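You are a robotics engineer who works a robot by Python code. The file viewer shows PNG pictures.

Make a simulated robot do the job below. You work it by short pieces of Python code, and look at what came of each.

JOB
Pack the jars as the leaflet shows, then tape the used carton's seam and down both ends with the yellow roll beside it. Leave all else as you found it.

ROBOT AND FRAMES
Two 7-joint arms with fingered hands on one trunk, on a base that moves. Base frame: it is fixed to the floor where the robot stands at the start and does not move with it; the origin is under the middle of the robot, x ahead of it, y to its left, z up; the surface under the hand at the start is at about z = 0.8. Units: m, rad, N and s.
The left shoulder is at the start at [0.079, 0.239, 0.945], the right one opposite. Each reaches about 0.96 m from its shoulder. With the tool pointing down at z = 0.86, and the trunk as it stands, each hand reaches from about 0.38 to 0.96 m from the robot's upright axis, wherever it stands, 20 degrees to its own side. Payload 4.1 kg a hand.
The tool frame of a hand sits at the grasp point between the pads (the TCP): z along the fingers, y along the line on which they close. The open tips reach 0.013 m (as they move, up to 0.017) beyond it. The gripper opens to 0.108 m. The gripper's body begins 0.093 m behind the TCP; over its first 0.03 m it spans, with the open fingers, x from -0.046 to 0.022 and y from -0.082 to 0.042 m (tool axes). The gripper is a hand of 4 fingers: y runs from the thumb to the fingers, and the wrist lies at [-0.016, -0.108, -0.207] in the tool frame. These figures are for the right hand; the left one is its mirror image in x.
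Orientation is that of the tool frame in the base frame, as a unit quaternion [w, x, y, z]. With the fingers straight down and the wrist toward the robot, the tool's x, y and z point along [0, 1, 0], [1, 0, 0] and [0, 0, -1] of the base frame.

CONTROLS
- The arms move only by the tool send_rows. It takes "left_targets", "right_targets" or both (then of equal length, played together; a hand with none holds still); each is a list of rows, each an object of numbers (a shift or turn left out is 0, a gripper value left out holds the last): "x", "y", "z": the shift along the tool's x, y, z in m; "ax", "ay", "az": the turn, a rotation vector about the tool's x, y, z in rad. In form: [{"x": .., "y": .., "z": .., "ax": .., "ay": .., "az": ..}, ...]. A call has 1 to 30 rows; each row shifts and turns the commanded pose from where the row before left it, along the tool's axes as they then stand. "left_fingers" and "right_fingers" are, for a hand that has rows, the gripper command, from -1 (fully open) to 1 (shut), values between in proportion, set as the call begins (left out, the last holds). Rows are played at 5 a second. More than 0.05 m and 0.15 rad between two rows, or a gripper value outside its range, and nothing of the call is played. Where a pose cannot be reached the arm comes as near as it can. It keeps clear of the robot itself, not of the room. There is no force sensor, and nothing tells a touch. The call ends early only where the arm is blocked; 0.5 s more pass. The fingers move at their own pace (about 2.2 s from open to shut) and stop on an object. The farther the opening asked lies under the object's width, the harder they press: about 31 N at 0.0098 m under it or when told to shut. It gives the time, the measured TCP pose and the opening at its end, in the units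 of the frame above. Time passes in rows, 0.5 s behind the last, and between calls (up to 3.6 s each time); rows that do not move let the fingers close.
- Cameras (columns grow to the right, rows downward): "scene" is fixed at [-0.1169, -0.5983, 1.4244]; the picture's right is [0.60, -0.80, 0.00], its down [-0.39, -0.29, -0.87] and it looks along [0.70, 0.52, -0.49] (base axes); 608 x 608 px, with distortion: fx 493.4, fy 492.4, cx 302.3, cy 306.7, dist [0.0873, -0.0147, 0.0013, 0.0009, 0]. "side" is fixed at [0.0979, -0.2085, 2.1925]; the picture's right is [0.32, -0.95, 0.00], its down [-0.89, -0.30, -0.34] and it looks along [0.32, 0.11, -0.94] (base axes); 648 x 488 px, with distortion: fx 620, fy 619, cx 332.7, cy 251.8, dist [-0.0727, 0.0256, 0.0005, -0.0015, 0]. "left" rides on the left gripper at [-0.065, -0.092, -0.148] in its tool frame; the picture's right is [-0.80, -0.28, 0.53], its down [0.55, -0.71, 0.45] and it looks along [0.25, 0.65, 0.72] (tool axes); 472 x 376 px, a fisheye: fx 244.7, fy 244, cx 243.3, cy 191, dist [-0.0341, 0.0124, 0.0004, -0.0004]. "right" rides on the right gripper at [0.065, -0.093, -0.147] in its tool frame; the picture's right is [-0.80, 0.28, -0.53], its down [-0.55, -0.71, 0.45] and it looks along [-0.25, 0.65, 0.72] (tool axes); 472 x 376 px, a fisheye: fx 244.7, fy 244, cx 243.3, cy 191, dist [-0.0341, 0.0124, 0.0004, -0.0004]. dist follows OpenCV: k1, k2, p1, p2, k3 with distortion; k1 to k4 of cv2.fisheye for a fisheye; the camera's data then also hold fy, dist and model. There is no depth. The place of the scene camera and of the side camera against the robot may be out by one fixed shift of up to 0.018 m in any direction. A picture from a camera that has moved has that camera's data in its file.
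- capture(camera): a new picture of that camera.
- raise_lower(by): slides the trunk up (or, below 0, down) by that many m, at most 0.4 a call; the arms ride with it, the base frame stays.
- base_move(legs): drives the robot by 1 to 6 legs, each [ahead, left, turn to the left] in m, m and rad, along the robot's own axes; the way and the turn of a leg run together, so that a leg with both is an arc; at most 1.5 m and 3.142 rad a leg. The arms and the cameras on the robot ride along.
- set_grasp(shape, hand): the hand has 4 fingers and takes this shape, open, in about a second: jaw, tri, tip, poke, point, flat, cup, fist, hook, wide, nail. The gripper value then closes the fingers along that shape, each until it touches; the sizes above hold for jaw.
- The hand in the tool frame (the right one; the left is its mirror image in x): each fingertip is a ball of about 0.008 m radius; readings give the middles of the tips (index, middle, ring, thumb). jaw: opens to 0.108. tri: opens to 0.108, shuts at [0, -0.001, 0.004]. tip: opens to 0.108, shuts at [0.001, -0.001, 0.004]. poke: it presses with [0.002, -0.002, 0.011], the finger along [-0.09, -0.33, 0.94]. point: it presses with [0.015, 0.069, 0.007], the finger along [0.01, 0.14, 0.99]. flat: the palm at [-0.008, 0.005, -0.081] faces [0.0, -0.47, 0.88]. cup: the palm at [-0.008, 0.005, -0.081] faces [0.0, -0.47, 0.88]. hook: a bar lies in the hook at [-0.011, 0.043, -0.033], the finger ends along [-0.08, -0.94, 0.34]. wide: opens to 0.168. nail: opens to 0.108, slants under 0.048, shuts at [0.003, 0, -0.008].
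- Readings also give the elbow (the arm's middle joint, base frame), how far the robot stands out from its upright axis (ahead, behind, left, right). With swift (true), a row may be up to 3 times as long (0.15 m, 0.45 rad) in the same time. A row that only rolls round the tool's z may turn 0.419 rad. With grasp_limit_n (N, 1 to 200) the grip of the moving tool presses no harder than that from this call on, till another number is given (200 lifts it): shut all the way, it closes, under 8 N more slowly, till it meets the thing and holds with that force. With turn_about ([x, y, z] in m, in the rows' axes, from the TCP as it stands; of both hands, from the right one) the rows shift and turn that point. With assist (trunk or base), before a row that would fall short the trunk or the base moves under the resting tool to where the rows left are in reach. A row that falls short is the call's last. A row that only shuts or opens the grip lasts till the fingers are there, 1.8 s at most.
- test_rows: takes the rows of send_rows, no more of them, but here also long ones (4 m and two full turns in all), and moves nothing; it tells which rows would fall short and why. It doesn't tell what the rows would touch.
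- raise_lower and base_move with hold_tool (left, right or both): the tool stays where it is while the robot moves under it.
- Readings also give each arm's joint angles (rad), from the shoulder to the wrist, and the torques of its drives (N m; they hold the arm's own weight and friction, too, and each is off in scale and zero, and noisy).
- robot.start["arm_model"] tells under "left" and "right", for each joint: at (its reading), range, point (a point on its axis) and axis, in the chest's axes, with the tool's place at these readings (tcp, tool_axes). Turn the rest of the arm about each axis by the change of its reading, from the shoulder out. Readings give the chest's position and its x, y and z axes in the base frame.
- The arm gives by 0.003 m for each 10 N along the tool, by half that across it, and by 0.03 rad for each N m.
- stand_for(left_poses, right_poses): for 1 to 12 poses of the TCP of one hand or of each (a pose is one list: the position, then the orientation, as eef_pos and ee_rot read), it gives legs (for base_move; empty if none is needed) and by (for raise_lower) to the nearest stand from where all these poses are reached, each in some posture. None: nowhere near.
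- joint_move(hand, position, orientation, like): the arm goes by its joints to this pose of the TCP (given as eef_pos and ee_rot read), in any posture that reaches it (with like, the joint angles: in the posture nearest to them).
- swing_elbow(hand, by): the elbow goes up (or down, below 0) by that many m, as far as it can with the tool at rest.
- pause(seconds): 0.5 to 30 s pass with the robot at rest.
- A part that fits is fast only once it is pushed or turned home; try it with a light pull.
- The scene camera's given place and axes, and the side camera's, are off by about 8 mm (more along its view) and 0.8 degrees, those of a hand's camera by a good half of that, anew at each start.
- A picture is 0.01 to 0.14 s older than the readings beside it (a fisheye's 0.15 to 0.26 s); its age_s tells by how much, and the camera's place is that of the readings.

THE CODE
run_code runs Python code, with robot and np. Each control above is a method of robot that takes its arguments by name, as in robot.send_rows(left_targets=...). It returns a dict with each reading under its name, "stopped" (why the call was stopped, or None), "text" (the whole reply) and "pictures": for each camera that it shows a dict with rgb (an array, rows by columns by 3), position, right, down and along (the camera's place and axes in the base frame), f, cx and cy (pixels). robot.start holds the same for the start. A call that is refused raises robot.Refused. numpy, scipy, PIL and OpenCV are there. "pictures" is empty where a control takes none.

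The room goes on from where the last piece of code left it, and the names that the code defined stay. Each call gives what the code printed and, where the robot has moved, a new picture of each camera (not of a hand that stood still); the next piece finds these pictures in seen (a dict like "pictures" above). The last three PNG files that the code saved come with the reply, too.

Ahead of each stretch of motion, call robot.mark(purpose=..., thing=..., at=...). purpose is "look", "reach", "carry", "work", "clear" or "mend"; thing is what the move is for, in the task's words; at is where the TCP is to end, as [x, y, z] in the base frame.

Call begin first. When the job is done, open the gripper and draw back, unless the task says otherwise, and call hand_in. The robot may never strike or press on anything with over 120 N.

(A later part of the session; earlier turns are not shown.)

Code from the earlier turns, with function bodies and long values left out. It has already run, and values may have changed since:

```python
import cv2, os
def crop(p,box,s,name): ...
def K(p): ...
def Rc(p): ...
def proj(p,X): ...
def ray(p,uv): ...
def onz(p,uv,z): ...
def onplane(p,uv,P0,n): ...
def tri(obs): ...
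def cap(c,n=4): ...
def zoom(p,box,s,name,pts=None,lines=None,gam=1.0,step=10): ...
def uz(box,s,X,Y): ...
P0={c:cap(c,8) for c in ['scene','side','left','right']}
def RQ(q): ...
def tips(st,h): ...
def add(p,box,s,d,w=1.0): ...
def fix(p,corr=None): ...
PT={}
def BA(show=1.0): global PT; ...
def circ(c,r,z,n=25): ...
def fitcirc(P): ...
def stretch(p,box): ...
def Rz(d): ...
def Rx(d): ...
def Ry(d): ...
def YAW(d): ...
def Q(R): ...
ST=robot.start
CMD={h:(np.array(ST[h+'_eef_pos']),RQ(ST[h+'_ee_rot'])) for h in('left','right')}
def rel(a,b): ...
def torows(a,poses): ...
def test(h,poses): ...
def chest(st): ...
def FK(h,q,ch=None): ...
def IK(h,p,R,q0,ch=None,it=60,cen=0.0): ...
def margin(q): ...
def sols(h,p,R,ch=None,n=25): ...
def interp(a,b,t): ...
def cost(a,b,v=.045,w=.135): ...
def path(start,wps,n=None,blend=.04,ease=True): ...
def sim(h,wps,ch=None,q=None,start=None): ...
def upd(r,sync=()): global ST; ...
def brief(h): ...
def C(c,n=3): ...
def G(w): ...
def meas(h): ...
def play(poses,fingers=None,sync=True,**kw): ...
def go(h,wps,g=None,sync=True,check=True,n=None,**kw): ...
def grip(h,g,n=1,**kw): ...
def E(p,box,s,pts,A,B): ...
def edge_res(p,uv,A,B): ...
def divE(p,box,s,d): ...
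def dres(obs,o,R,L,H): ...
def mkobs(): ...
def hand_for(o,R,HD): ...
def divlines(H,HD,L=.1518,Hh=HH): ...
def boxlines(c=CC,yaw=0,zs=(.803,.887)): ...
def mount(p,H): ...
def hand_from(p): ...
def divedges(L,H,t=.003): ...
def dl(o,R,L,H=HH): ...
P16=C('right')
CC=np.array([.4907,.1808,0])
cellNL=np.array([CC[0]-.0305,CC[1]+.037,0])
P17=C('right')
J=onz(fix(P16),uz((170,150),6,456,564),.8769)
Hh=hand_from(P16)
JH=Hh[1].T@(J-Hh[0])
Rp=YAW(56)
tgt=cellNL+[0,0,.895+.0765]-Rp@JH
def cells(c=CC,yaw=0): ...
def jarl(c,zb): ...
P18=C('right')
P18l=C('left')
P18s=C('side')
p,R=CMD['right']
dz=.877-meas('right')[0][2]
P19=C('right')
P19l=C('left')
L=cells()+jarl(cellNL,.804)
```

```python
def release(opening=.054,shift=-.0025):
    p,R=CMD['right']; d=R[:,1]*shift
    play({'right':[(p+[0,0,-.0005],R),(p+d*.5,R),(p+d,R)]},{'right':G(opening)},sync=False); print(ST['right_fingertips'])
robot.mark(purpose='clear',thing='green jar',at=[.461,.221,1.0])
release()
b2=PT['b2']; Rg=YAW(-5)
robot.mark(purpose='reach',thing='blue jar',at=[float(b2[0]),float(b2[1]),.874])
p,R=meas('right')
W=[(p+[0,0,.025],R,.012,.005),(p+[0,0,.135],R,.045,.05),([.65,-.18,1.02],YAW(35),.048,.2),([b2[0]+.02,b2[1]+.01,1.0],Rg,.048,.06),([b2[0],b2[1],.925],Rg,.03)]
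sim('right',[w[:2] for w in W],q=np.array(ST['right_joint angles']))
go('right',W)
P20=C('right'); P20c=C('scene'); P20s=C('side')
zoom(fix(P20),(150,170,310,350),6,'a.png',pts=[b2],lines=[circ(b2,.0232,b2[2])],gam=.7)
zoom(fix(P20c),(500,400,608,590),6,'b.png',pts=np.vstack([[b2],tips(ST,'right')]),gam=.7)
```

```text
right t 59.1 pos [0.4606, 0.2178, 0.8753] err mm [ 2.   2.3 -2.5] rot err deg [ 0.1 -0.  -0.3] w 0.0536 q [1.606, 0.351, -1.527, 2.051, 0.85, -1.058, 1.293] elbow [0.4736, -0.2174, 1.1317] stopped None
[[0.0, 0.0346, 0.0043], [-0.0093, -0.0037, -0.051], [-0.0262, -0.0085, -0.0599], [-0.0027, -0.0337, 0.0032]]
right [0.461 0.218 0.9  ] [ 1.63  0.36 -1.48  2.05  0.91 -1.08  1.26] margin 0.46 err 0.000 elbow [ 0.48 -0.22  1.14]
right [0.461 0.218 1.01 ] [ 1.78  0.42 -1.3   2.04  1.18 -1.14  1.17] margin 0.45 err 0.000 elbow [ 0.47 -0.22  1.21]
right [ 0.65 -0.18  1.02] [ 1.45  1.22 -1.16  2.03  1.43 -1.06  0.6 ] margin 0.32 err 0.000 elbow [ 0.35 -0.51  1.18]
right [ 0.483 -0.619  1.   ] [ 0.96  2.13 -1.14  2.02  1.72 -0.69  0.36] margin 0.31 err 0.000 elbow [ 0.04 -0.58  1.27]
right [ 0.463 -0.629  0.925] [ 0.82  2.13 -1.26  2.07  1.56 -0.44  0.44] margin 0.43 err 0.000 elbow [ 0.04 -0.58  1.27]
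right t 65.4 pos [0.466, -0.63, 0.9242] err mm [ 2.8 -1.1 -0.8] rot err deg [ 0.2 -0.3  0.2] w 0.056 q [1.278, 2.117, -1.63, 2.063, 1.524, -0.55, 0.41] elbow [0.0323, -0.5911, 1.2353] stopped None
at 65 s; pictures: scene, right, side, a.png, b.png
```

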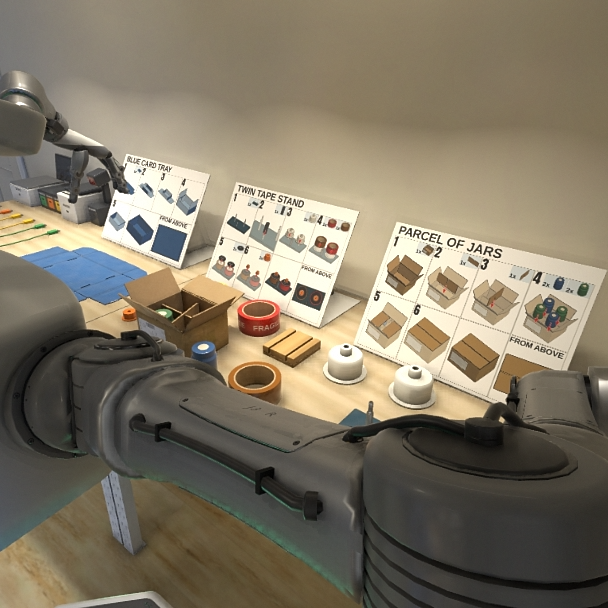

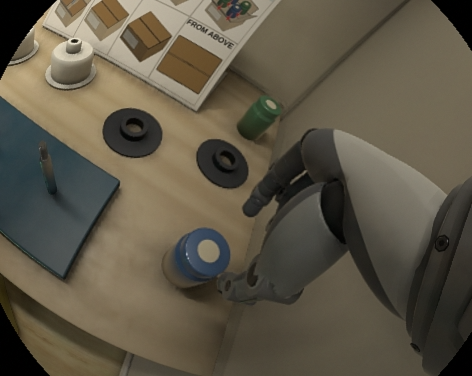

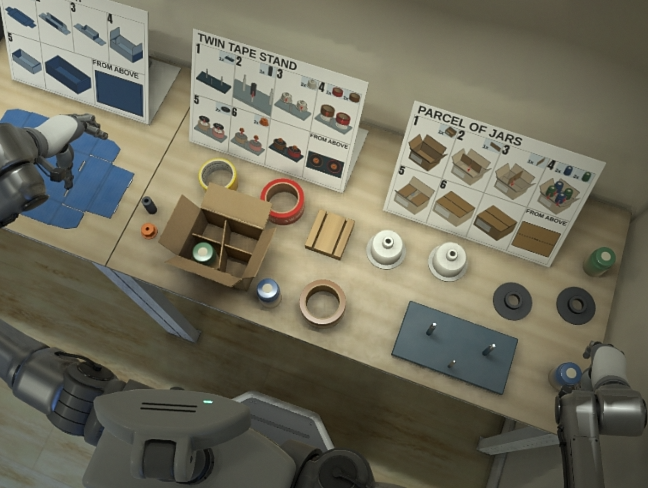

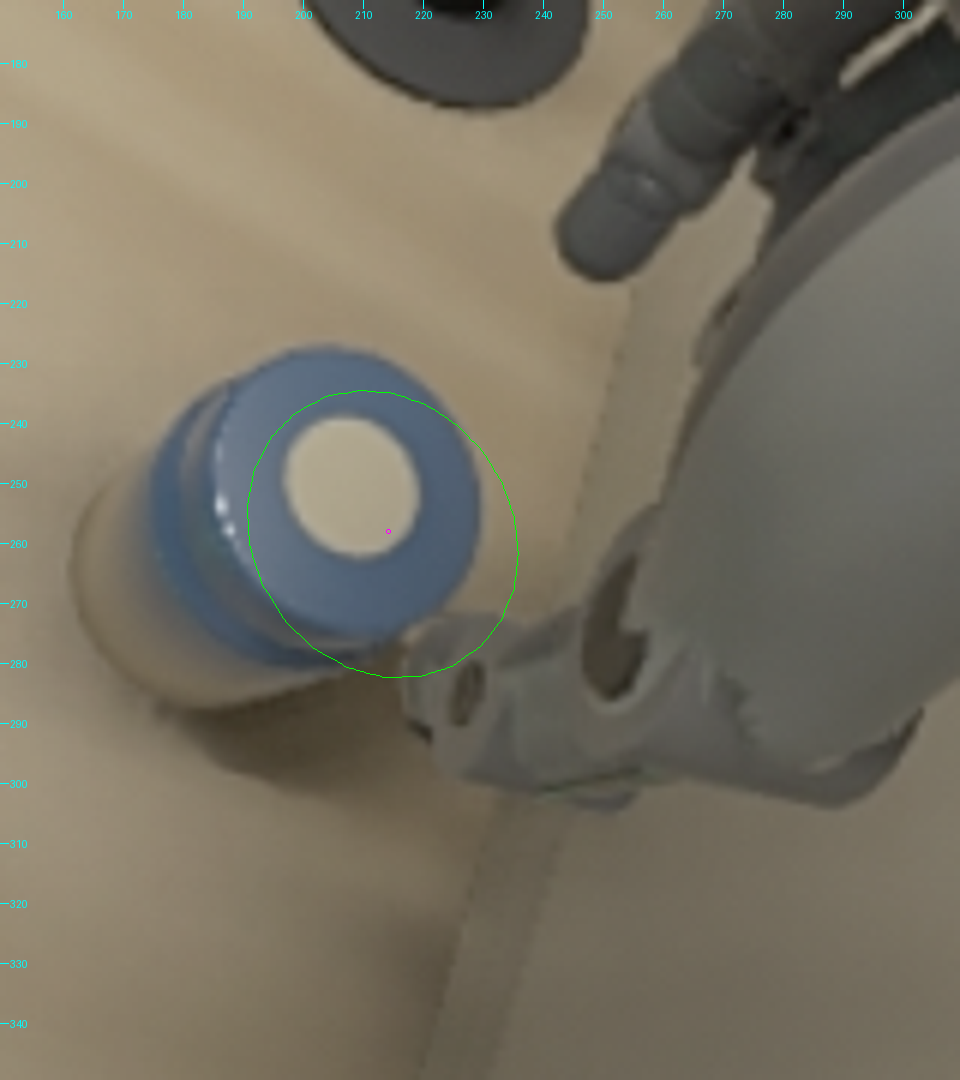

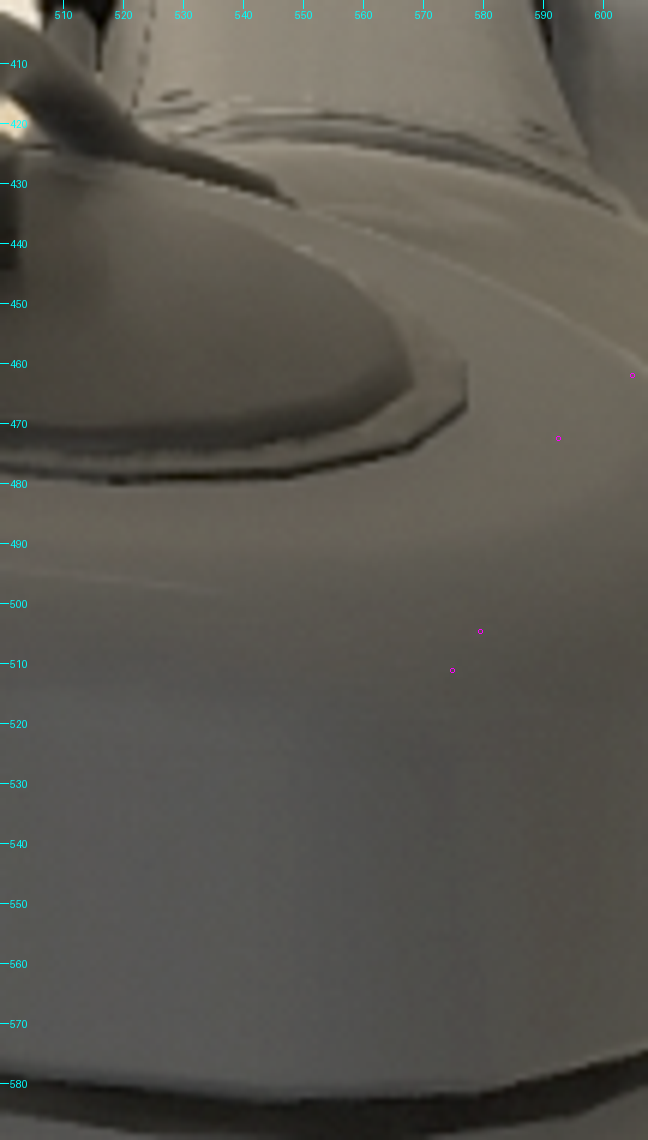

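```python
zoom(fix(P20),(50,20,300,290),4.6,'a.png',pts=np.array(list(PT.values())),gam=.7)
zoom(fix(P20s),(150,170,310,310),7,'b.png',lines=cells(),gam=.7)
zoom(fix(P20c),(115,255,255,375),8,'c.png',lines=cells(),gam=.7)
```

```text
at 65 s; pictures: a.png, b.png, c.png
```

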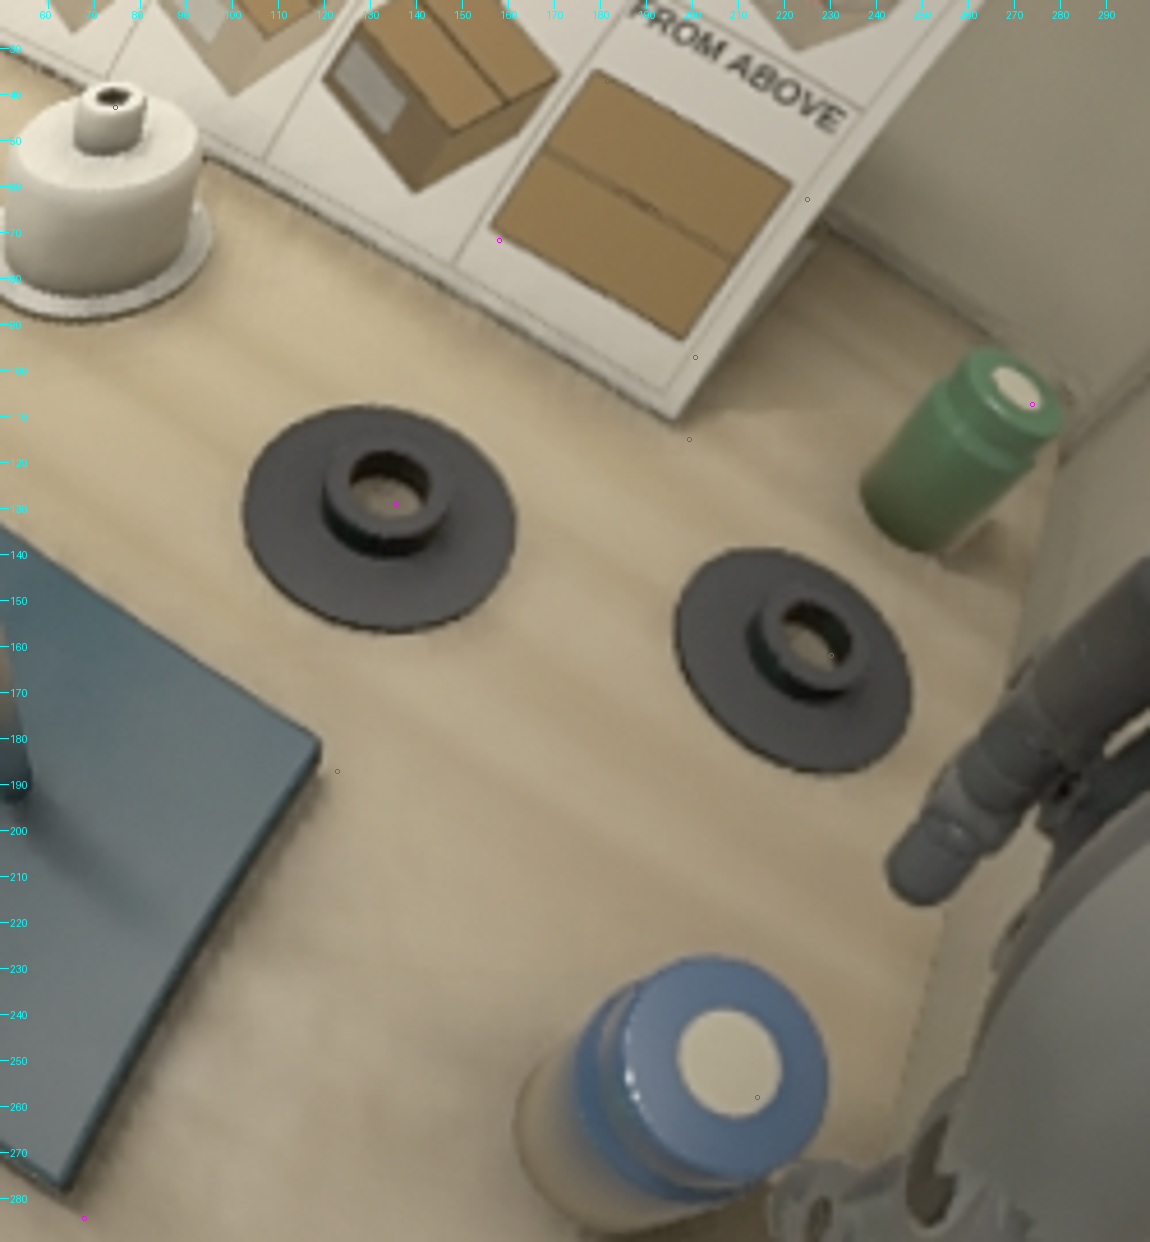

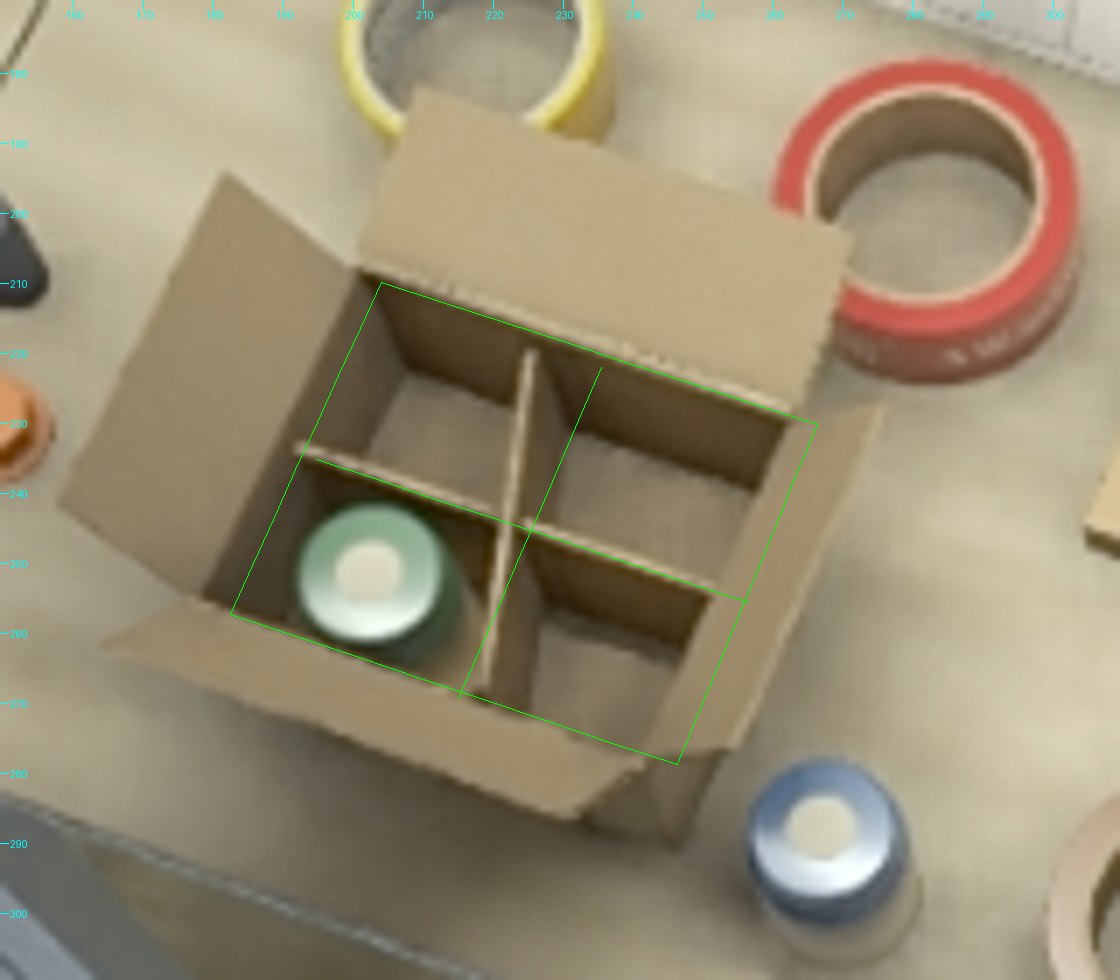

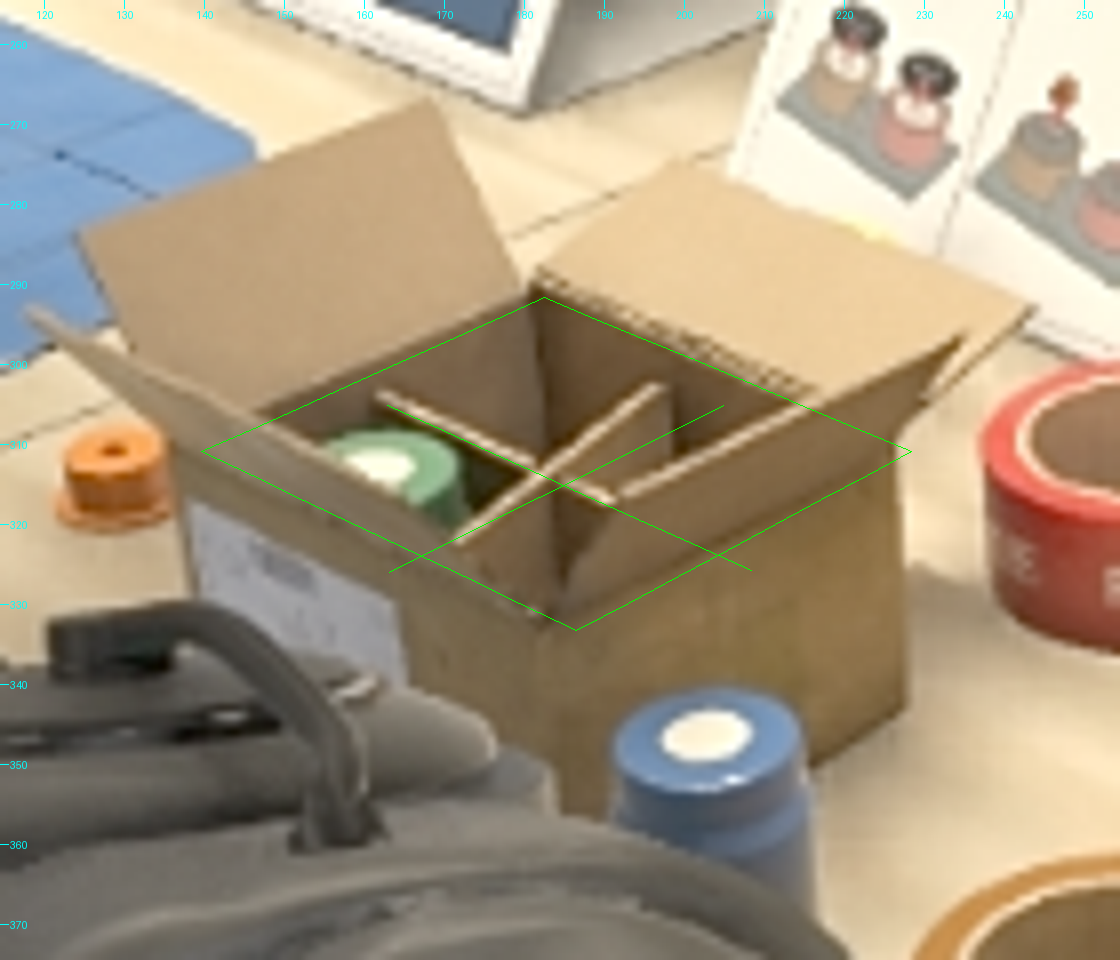

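```python
add(P20,(50,20),4.6,dict(b2=(730,1063),g2=(1016,388),d1=(389,484),d2=(817,636),plFR=(321,742),plNR=(60,1186),pBR=(677,423),aTL=(597,69),aTR=(794,186),aBR=(683,341),aBL=(490,227),hub2=(113,96)))
BA(1.5)
for n in ['b1','b2','g2','tFL','tNR','tFR','tNL','bNL','bFR','FfL','FfR','LfF','LfN','NfL','NfR','RfF','RfN']: print(n,PT[n])
qs=fix(P20s); qc=fix(P20c)
S_=lambda X,Y:(qs,uz((150,170),7,X,Y)); C_=lambda X,Y:(qc,uz((115,255),8,X,Y))
for n,a,b in [('short far',(531,352),(660,386)),('long left',(297,447),(378,396)),('LfF',(226,171),(428,98)),('LfN',(57,502),(77,234)),('NfL',(100,647),(26,310)),('RfF',(887,403),(964,338)),('RfN',(740,748),(620,495)),('FfL',(421,86),(675,160)),('FfR',(857,233),(1033,307)),('jar',(368,573),(381,467))]:
    print(n,*tri([S_(*a),C_(*b)]))
for n,a in [('short near',(486,686)),('long right',(715,587)),('short far',(531,352)),('long left',(297,447))]: print(n,onz(*S_(*a),.878))
print('b2',onz(fix(P20),uz((50,20),4.6,730,1063),.877))
```

```text
rms 0.41685002658395803
   scene NfL [-1.8 -0.8]
   scene RfF [ 1.3 -0.8]
   scene Ri [1.2 1.1]
   left Li [ 1.4 -2. ]
   left Lm [-0.3 -2. ]
   right FfR [-0.1  1.8]
   right RfN [-0.6 -2.2]
scene [ 0.0055 -0.0018 -0.0156 -0.012   0.0003  0.0187]
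side [ 0.0039  0.0014  0.0068 -0.0062  0.0006  0.0069]
left [ 0.0043  0.0012  0.0083  0.0063 -0.0047 -0.0021]
right [ 0.0027 -0.0019 -0.0026  0.002   0.0008  0.001 ]
b1 [0.4295 0.0547 0.8771]
b2 [ 0.4675 -0.6219  0.8793]
g2 [ 0.7524 -0.6418  0.8819]
tFL [0.5532 0.259  0.8898]
tNR [0.4311 0.1041 0.8884]
tFR [0.5529 0.1041 0.8883]
tNL [0.4298 0.259  0.8875]
bNL [0.427  0.26   0.8011]
bFR [0.5535 0.1048 0.8017]
FfL [0.5838 0.2605 0.9466]
FfR [0.5847 0.103  0.9459]
LfF [0.5511 0.2929 0.9431]
LfN [0.4299 0.2937 0.944 ]
NfL [0.3916 0.2608 0.9453]
NfR [0.3915 0.1037 0.9453]
RfF [0.5505 0.0656 0.9406]
RfN [0.4302 0.0672 0.9412]
short far [0.5499 0.2042 0.8786] [array([-0.,  0.]), array([ 0., -0.])]
long left [0.4941 0.263  0.8785] [array([ 0.2, -0.2]), array([-0.3,  0. ])]
LfF [0.5532 0.3    0.943 ] [array([-0.2,  0.1]), array([ 0.2, -0. ])]
LfN [0.4335 0.3032 0.9415] [array([ 0.2, -0.1]), array([-0.2,  0. ])]
NfL [0.3942 0.2693 0.9442] [array([ 0.3, -0.2]), array([-0.4,  0.1])]
RfF [0.5493 0.0746 0.9375] [array([-0.5,  0.3]), array([ 0.6, -0.1])]
RfN [0.428  0.0745 0.9425] [array([-0.4,  0.2]), array([ 0.5, -0.1])]
FfL [0.6146 0.265  0.9109] [array([ 0., -0.]), array([-0.,  0.])]
FfR [0.6122 0.111  0.9102] [array([-0.2,  0.1]), array([ 0.2, -0. ])]
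jar [0.461  0.2212 0.8837] [array([ 0.6, -0.4]), array([-0.8,  0.1])]
short near [0.4382 0.173  0.878 ]
long right [0.4937 0.1165 0.878 ]
short far [0.5501 0.2043 0.878 ]
long left [0.4938 0.2635 0.878 ]
b2 [ 0.4685 -0.6224  0.877 ]
at 65 s; pictures: none, as the robot has not moved
```

```python
CC=np.array([.4917,.1895,0])
b2=np.array([.4683,-.6223,.877]); Rg=YAW(-5)
pg=b2+[0,0,-.0035]+Rg[:,0]*.0015
go('right',[(pg+[0,0,.025],Rg,.012,.01),(pg,Rg,.01)],G(.068))
P21=C('right')
def finddot(p,X,r=16):
    u,v=proj(p,X)[0]; a=p['rgb'].astype(float); x0,y0=int(u)-r-14,int(v)-r-14; c=a[max(y0,0):y0+2*r+28,max(x0,0):x0+2*r+28]
    sat=(c.max(2)-c.min(2))/(c.max(2)+1); warm=(c[...,0]>=c[...,2])&(c[...,0]>c[...,1]*.97)
    m=(warm&(sat<.3)).astype(np.uint8); m=cv2.morphologyEx(m,cv2.MORPH_OPEN,np.ones((3,3)))
    n,lab,stt,cen=cv2.connectedComponentsWithStats(m)
    k=lab[int(v)-max(y0,0),int(u)-max(x0,0)]
    return cen[k]+[max(x0,0),max(y0,0)],stt[k]
uv,stt=finddot(fix(P21),b2); print(uv,stt)
Xj,e=tri([(fix(P21),uv),(fix(P20),uz((50,20),4.6,730,1063)),(fix(P0['scene']),uz((300,340),4,1102,687))]); print(Xj,e)
zoom(fix(P21),(170,150,330,330),6,'a.png',pts=np.vstack([[Xj],tips(ST,'right')]),lines=[circ(Xj,.0232,Xj[2])],gam=.7)
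for z in (.877,Xj[2]):
    J=onz(fix(P21),uv,z); Hh=hand_from(P21); print('jar in tool',Hh[1].T@(J-Hh[0]), meas('right')[1].T@(J-meas('right')[0]))
```

```text
right t 67.1 pos [0.47, -0.6211, 0.8745] err mm [ 1.6 -0.3  1. ] rot err deg [0.  0.3 0.4] w 0.0678 q [1.196, 2.063, -1.707, 2.082, 1.286, -0.422, 0.611] elbow [0.0473, -0.5981, 1.2296] stopped None
[246.3724 243.7313] [ 20  19  24  28 521]
[ 0.4664 -0.622   0.8801] [array([ 0.3, -1.4]), array([0.3, 1. ]), array([-0.4,  0.2])]
jar in tool [-0.0051 -0.0012 -0.0017] [-0.0027 -0.0029 -0.0025]
jar in tool [-0.0036 -0.0031 -0.0048] [-0.0013 -0.0048 -0.0056]
at 67 s; pictures: scene, right, side, a.png
```

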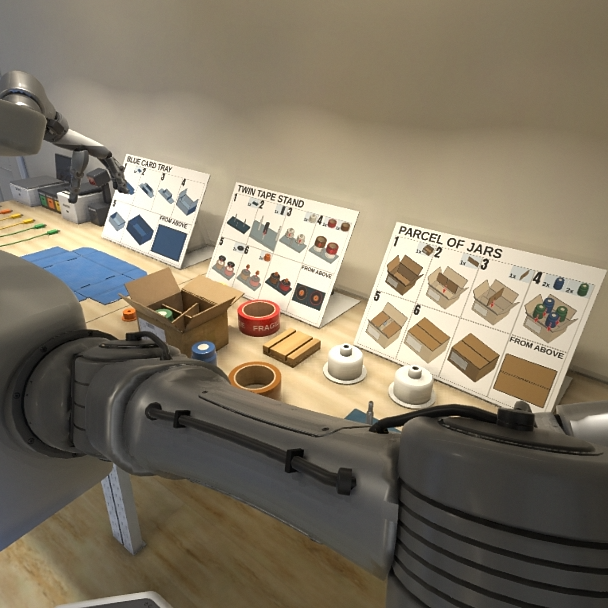

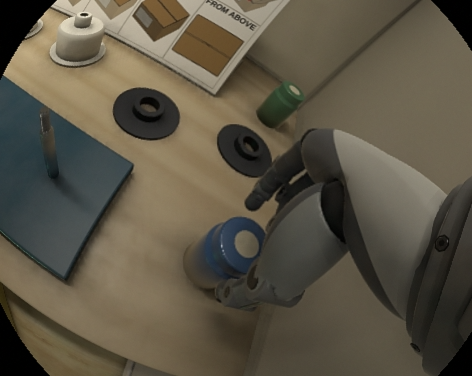

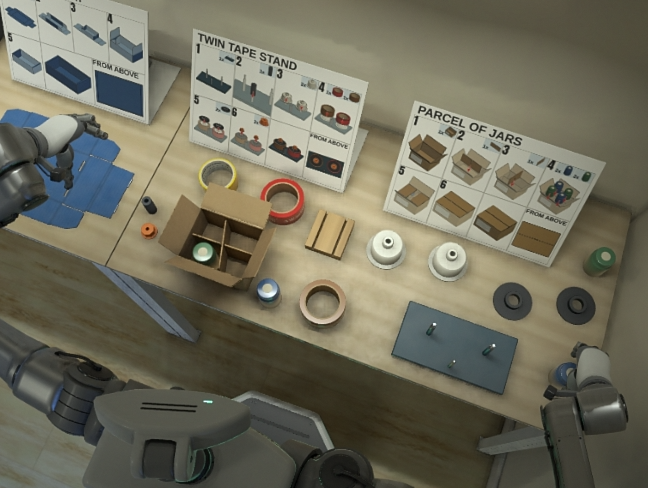

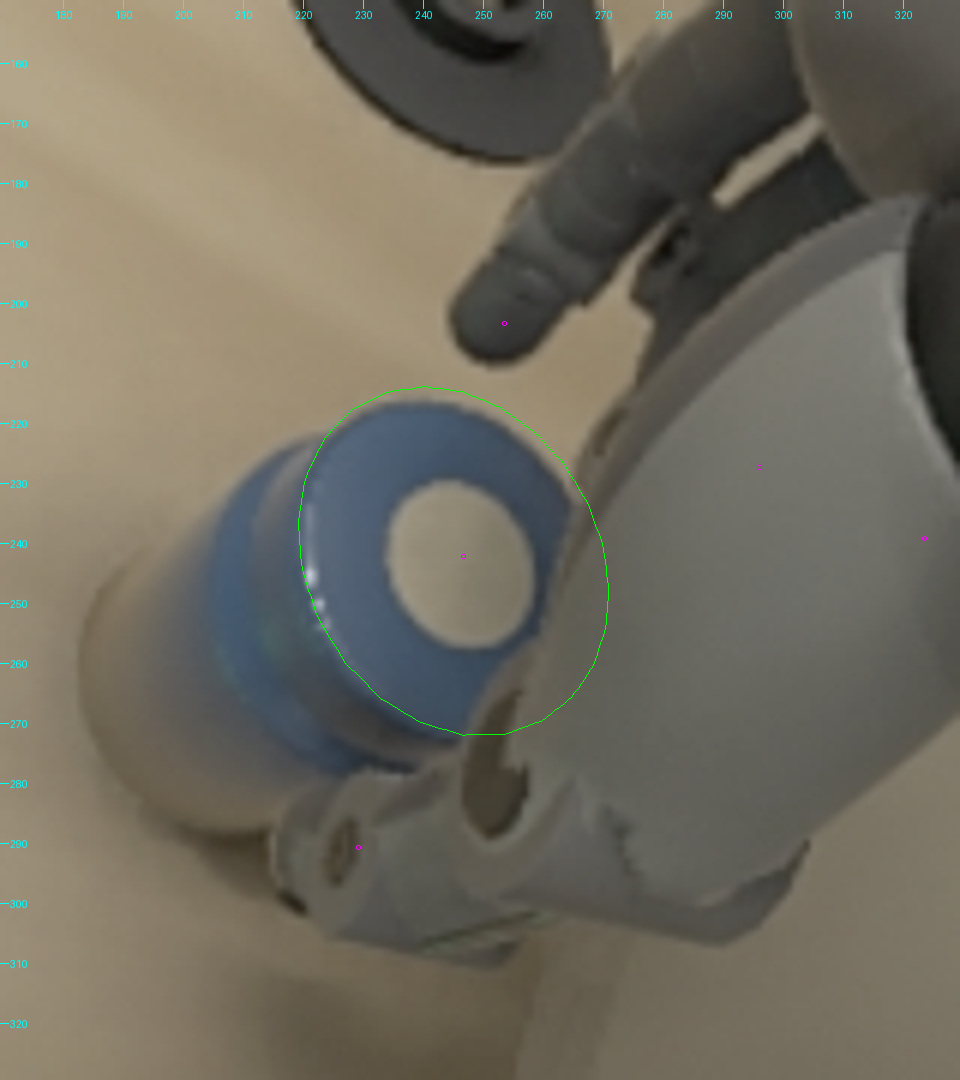

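```python
grip('right',1,grasp_limit_n=16)
assert .034<ST['right_grip_width']<.046
P22=C('right'); uv,stt=finddot(fix(P22),b2); print(uv,stt)
def jar_in_hand(uv,p,z=-.0038):
    q=fix(p); H=hand_from(p); return H[1].T@(onplane(q,uv,H[0]+H[1][:,2]*z,H[1][:,2])-H[0])
JH=jar_in_hand(uv,P22); print(JH)
cell=np.array([.5244,.2295,0]); Rp=YAW(55)
tgt=cell+[0,0,.895+.0769]-Rp@JH
robot.mark(purpose='carry',thing='blue jar',at=[float(tgt[0]),float(tgt[1]),.877])
p,R=meas('right')
go('right',[(p+[0,0,.03],R,.015,.01),(p+[.03,.02,.15],R,.045,.07),([.66,-.2,1.05],YAW(35),.048,.2),(tgt+[0,0,.085],Rp,.048,.05),(tgt,Rp,.025)])
P23=C('right'); P23l=C('left'); P23s=C('side')
DIV=[[[.4938,.2635,.878],[.4938,.1145,.878]],[[.4345,.172,.878],[.5515,.2047,.878]]]
L=boxlines(CC,-.3,(.889,))+DIV+jarl(cell,.895)
zoom(fix(P23),(110,170,310,370),6,'a.png',lines=L,gam=.6)
zoom(fix(P23l),(390,130,472,260),8,'b.png',lines=L,gam=.7)
```

```text
right t 69.2 pos [0.4697, -0.621, 0.8746] err mm [ 1.3 -0.2  1.1] rot err deg [0.  0.3 0.4] w 0.0385 q [1.196, 2.063, -1.709, 2.082, 1.285, -0.422, 0.611] elbow [0.0509, -0.5952, 1.2335] stopped None
[[-0.0003, 0.0241, 0.0036], [-0.0088, -0.0037, -0.0583], [-0.0266, -0.0066, -0.0659], [-0.003, -0.0321, 0.0035]]
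[257.4788 248.3627] [  19   10   41   50 1249]
[-0.0144 -0.001  -0.0038]
right t 75.8 pos [0.5167, 0.2409, 0.9637] err mm [ 3.5  2.4 -4.4] rot err deg [-0.4 -0.1 -0.6] w 0.0369 q [1.772, 0.365, -1.419, 1.868, 1.152, -1.019, 1.103] elbow [0.4703, -0.2018, 1.1975] stopped None
at 76 s; pictures: scene, right, side, a.png, b.png
```

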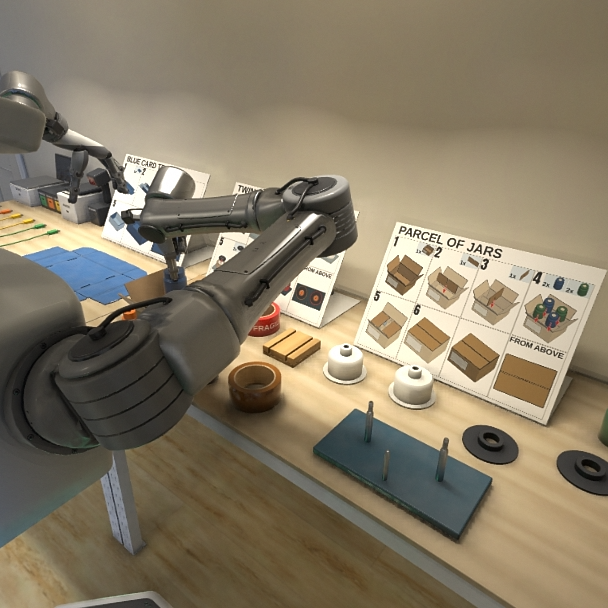

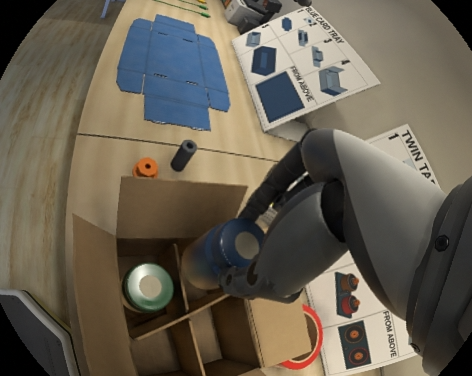

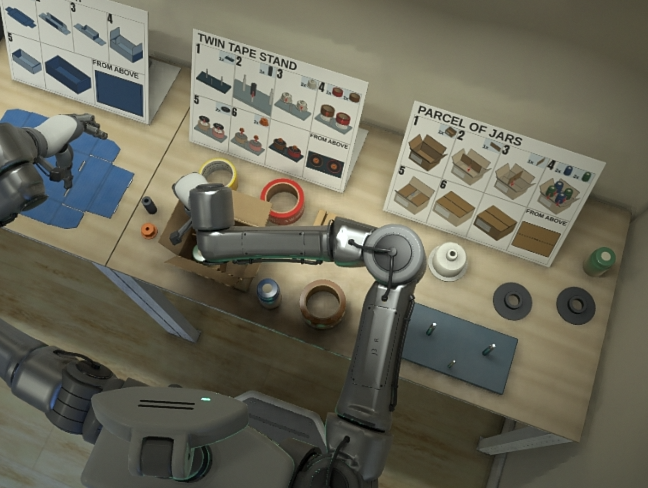

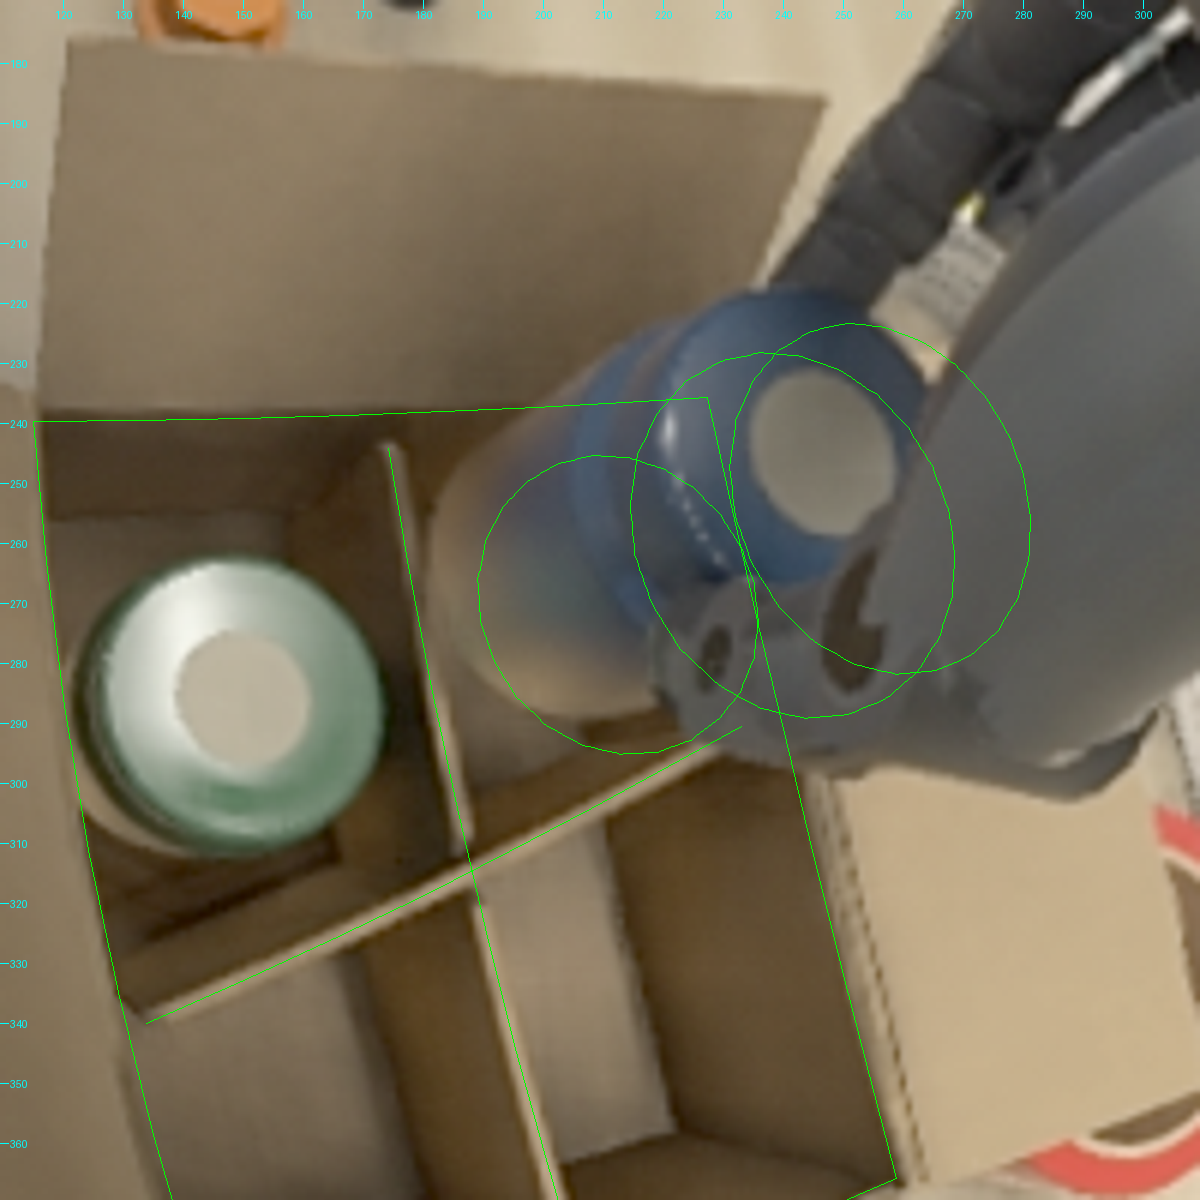

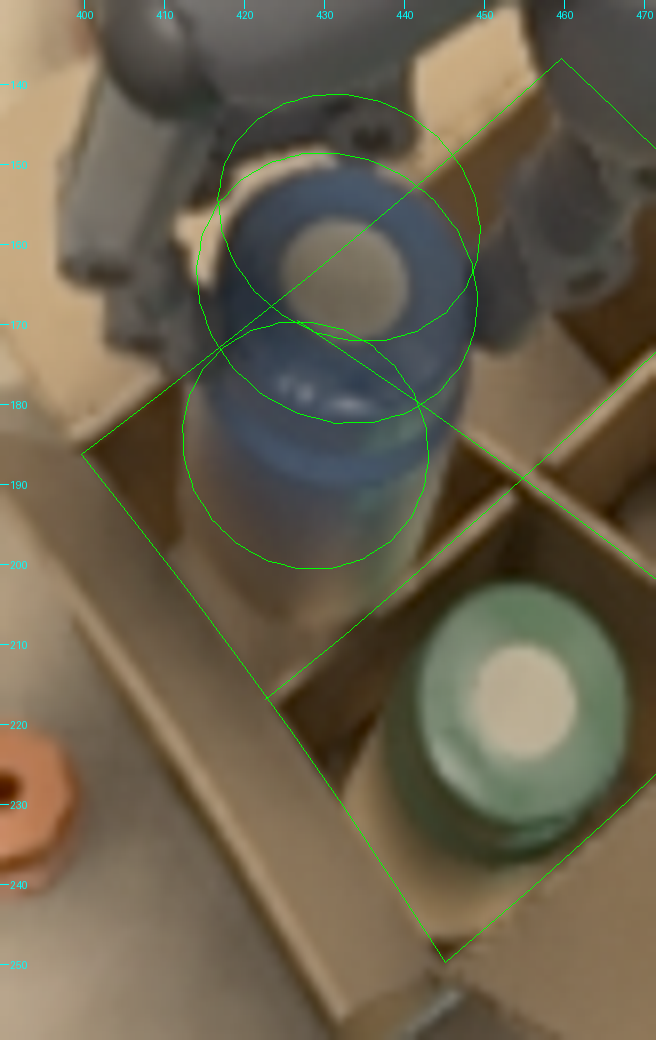

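```python
Xj,e=tri([(fix(P23),uz((110,170),6,822,454)),(fix(P23l),uz((390,130),8,345,279))]); print(Xj,e)
Hh=hand_from(P23); print(Hh[1].T@(Xj-Hh[0]), jar_in_hand(uz((110,170),6,822,454),P23))
print(tri([(fix(P23),uz((110,170),6,243,698)),(fix(P23l),uz((390,130),8,524,702))]))
L=jarl(Xj,Xj[2]-.0769)
zoom(fix(P23),(160,200,290,310),9,'a.png',lines=L,gam=.6)
zoom(fix(P23l),(400,135,460,220),12,'b.png',lines=L,gam=.7)
```

```text
[0.5181 0.2367 0.9677] [array([-0.3, -0.1]), array([-0. , -0.2])]
[-0.0045 -0.0034 -0.0033] [-0.0046 -0.0035 -0.0038]
(array([0.4593, 0.2223, 0.8841]), [array([-0.4, -0. ]), array([-0.1, -0.2])])
at 76 s; pictures: a.png, b.png
```

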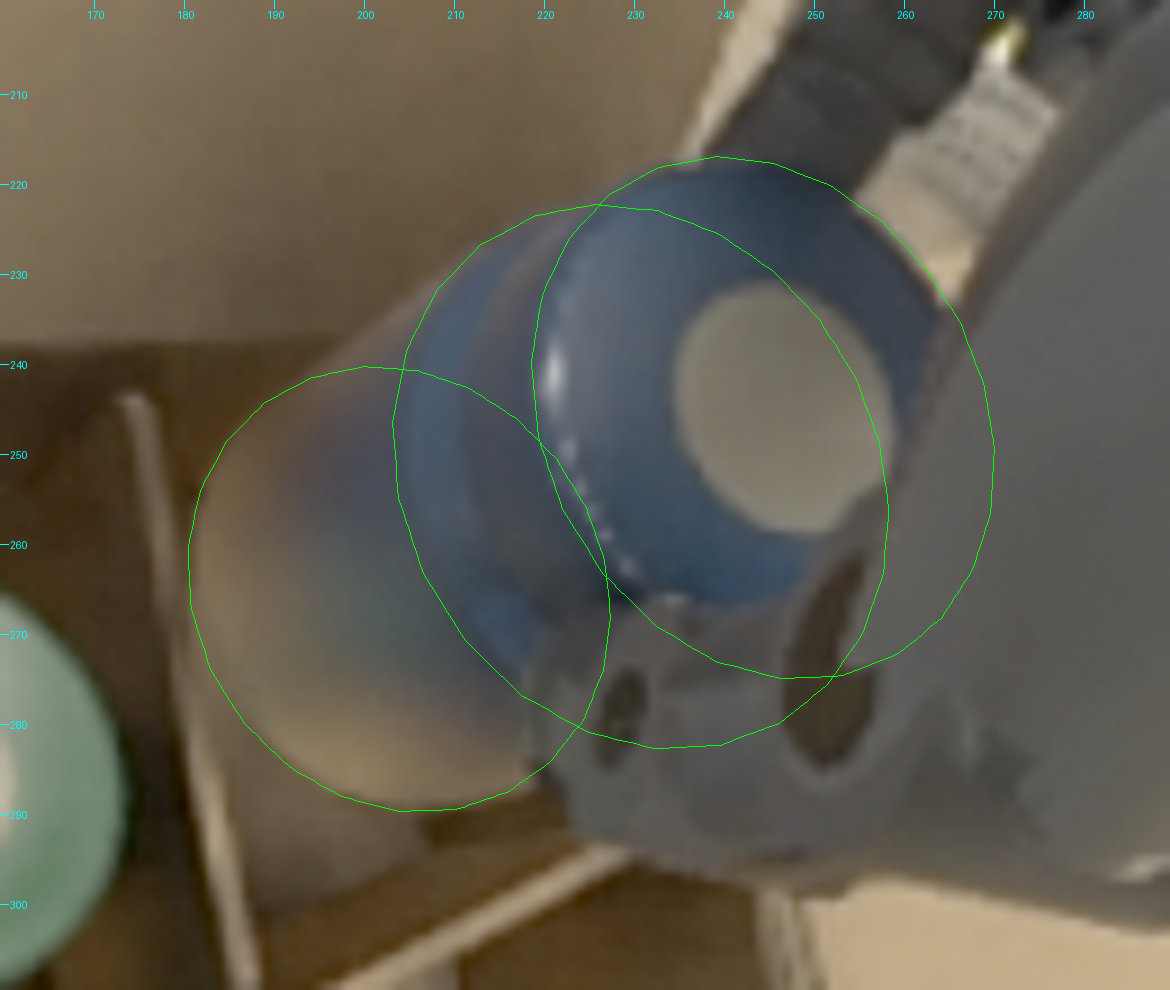

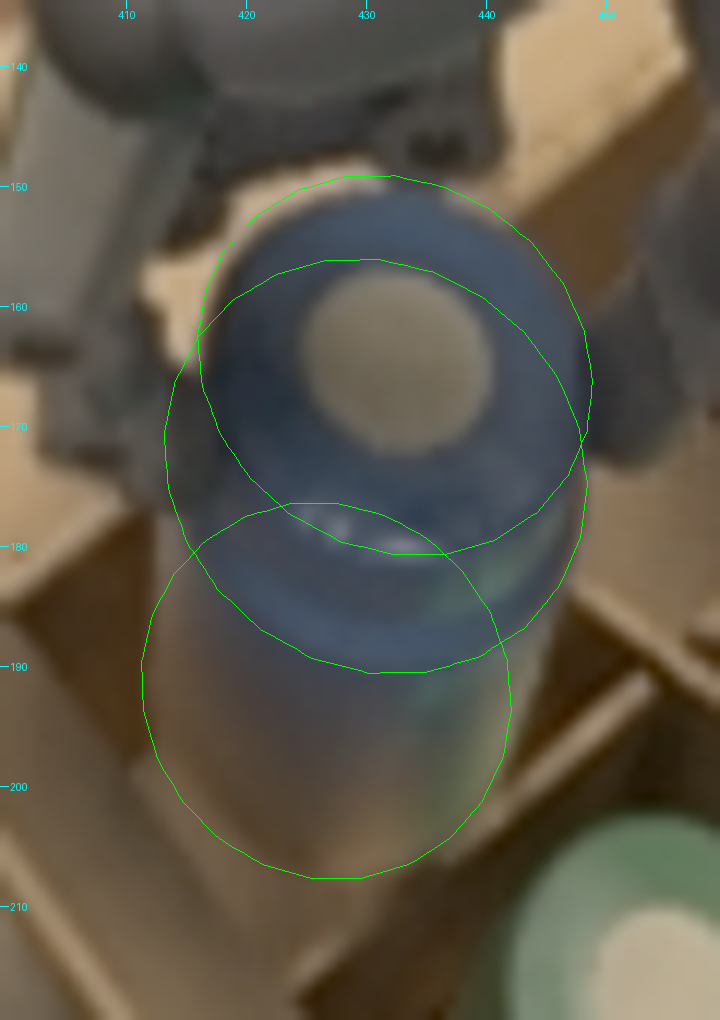

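```python
p,R=CMD['right']; off=p-Xj
JP=lambda x,y,z: np.array([x,y,z])+off
go('right',[(JP(.5247,.2308,.962),R,.007,.002),(JP(.5247,.2308,.928),R,.012,.004),(JP(.5247,.2175,.903),R,.006)],sync=False)
P24=C('right'); P24l=C('left'); P24s=C('side')
DIV=[[[.4938,.2635,.878],[.4938,.1145,.878]],[[.432,.1895,.878],[.553,.1889,.878]]]
L=boxlines(CC,-.3,(.889,))+DIV
zoom(fix(P24),(110,170,310,370),6,'a.png',lines=L,gam=.6)
zoom(fix(P24l),(390,130,472,260),8,'b.png',lines=L,gam=.7)
```

```text
right t 78.3 pos [0.5226, 0.2189, 0.9026] err mm [ 2.8 -0.4 -0.8] rot err deg [-0.4 -0.1 -0.6] w 0.0369 q [1.67, 0.38, -1.494, 1.902, 1.016, -0.981, 1.136] elbow [0.4752, -0.2182, 1.1545] stopped None
at 78 s; pictures: scene, right, side, a.png, b.png
```

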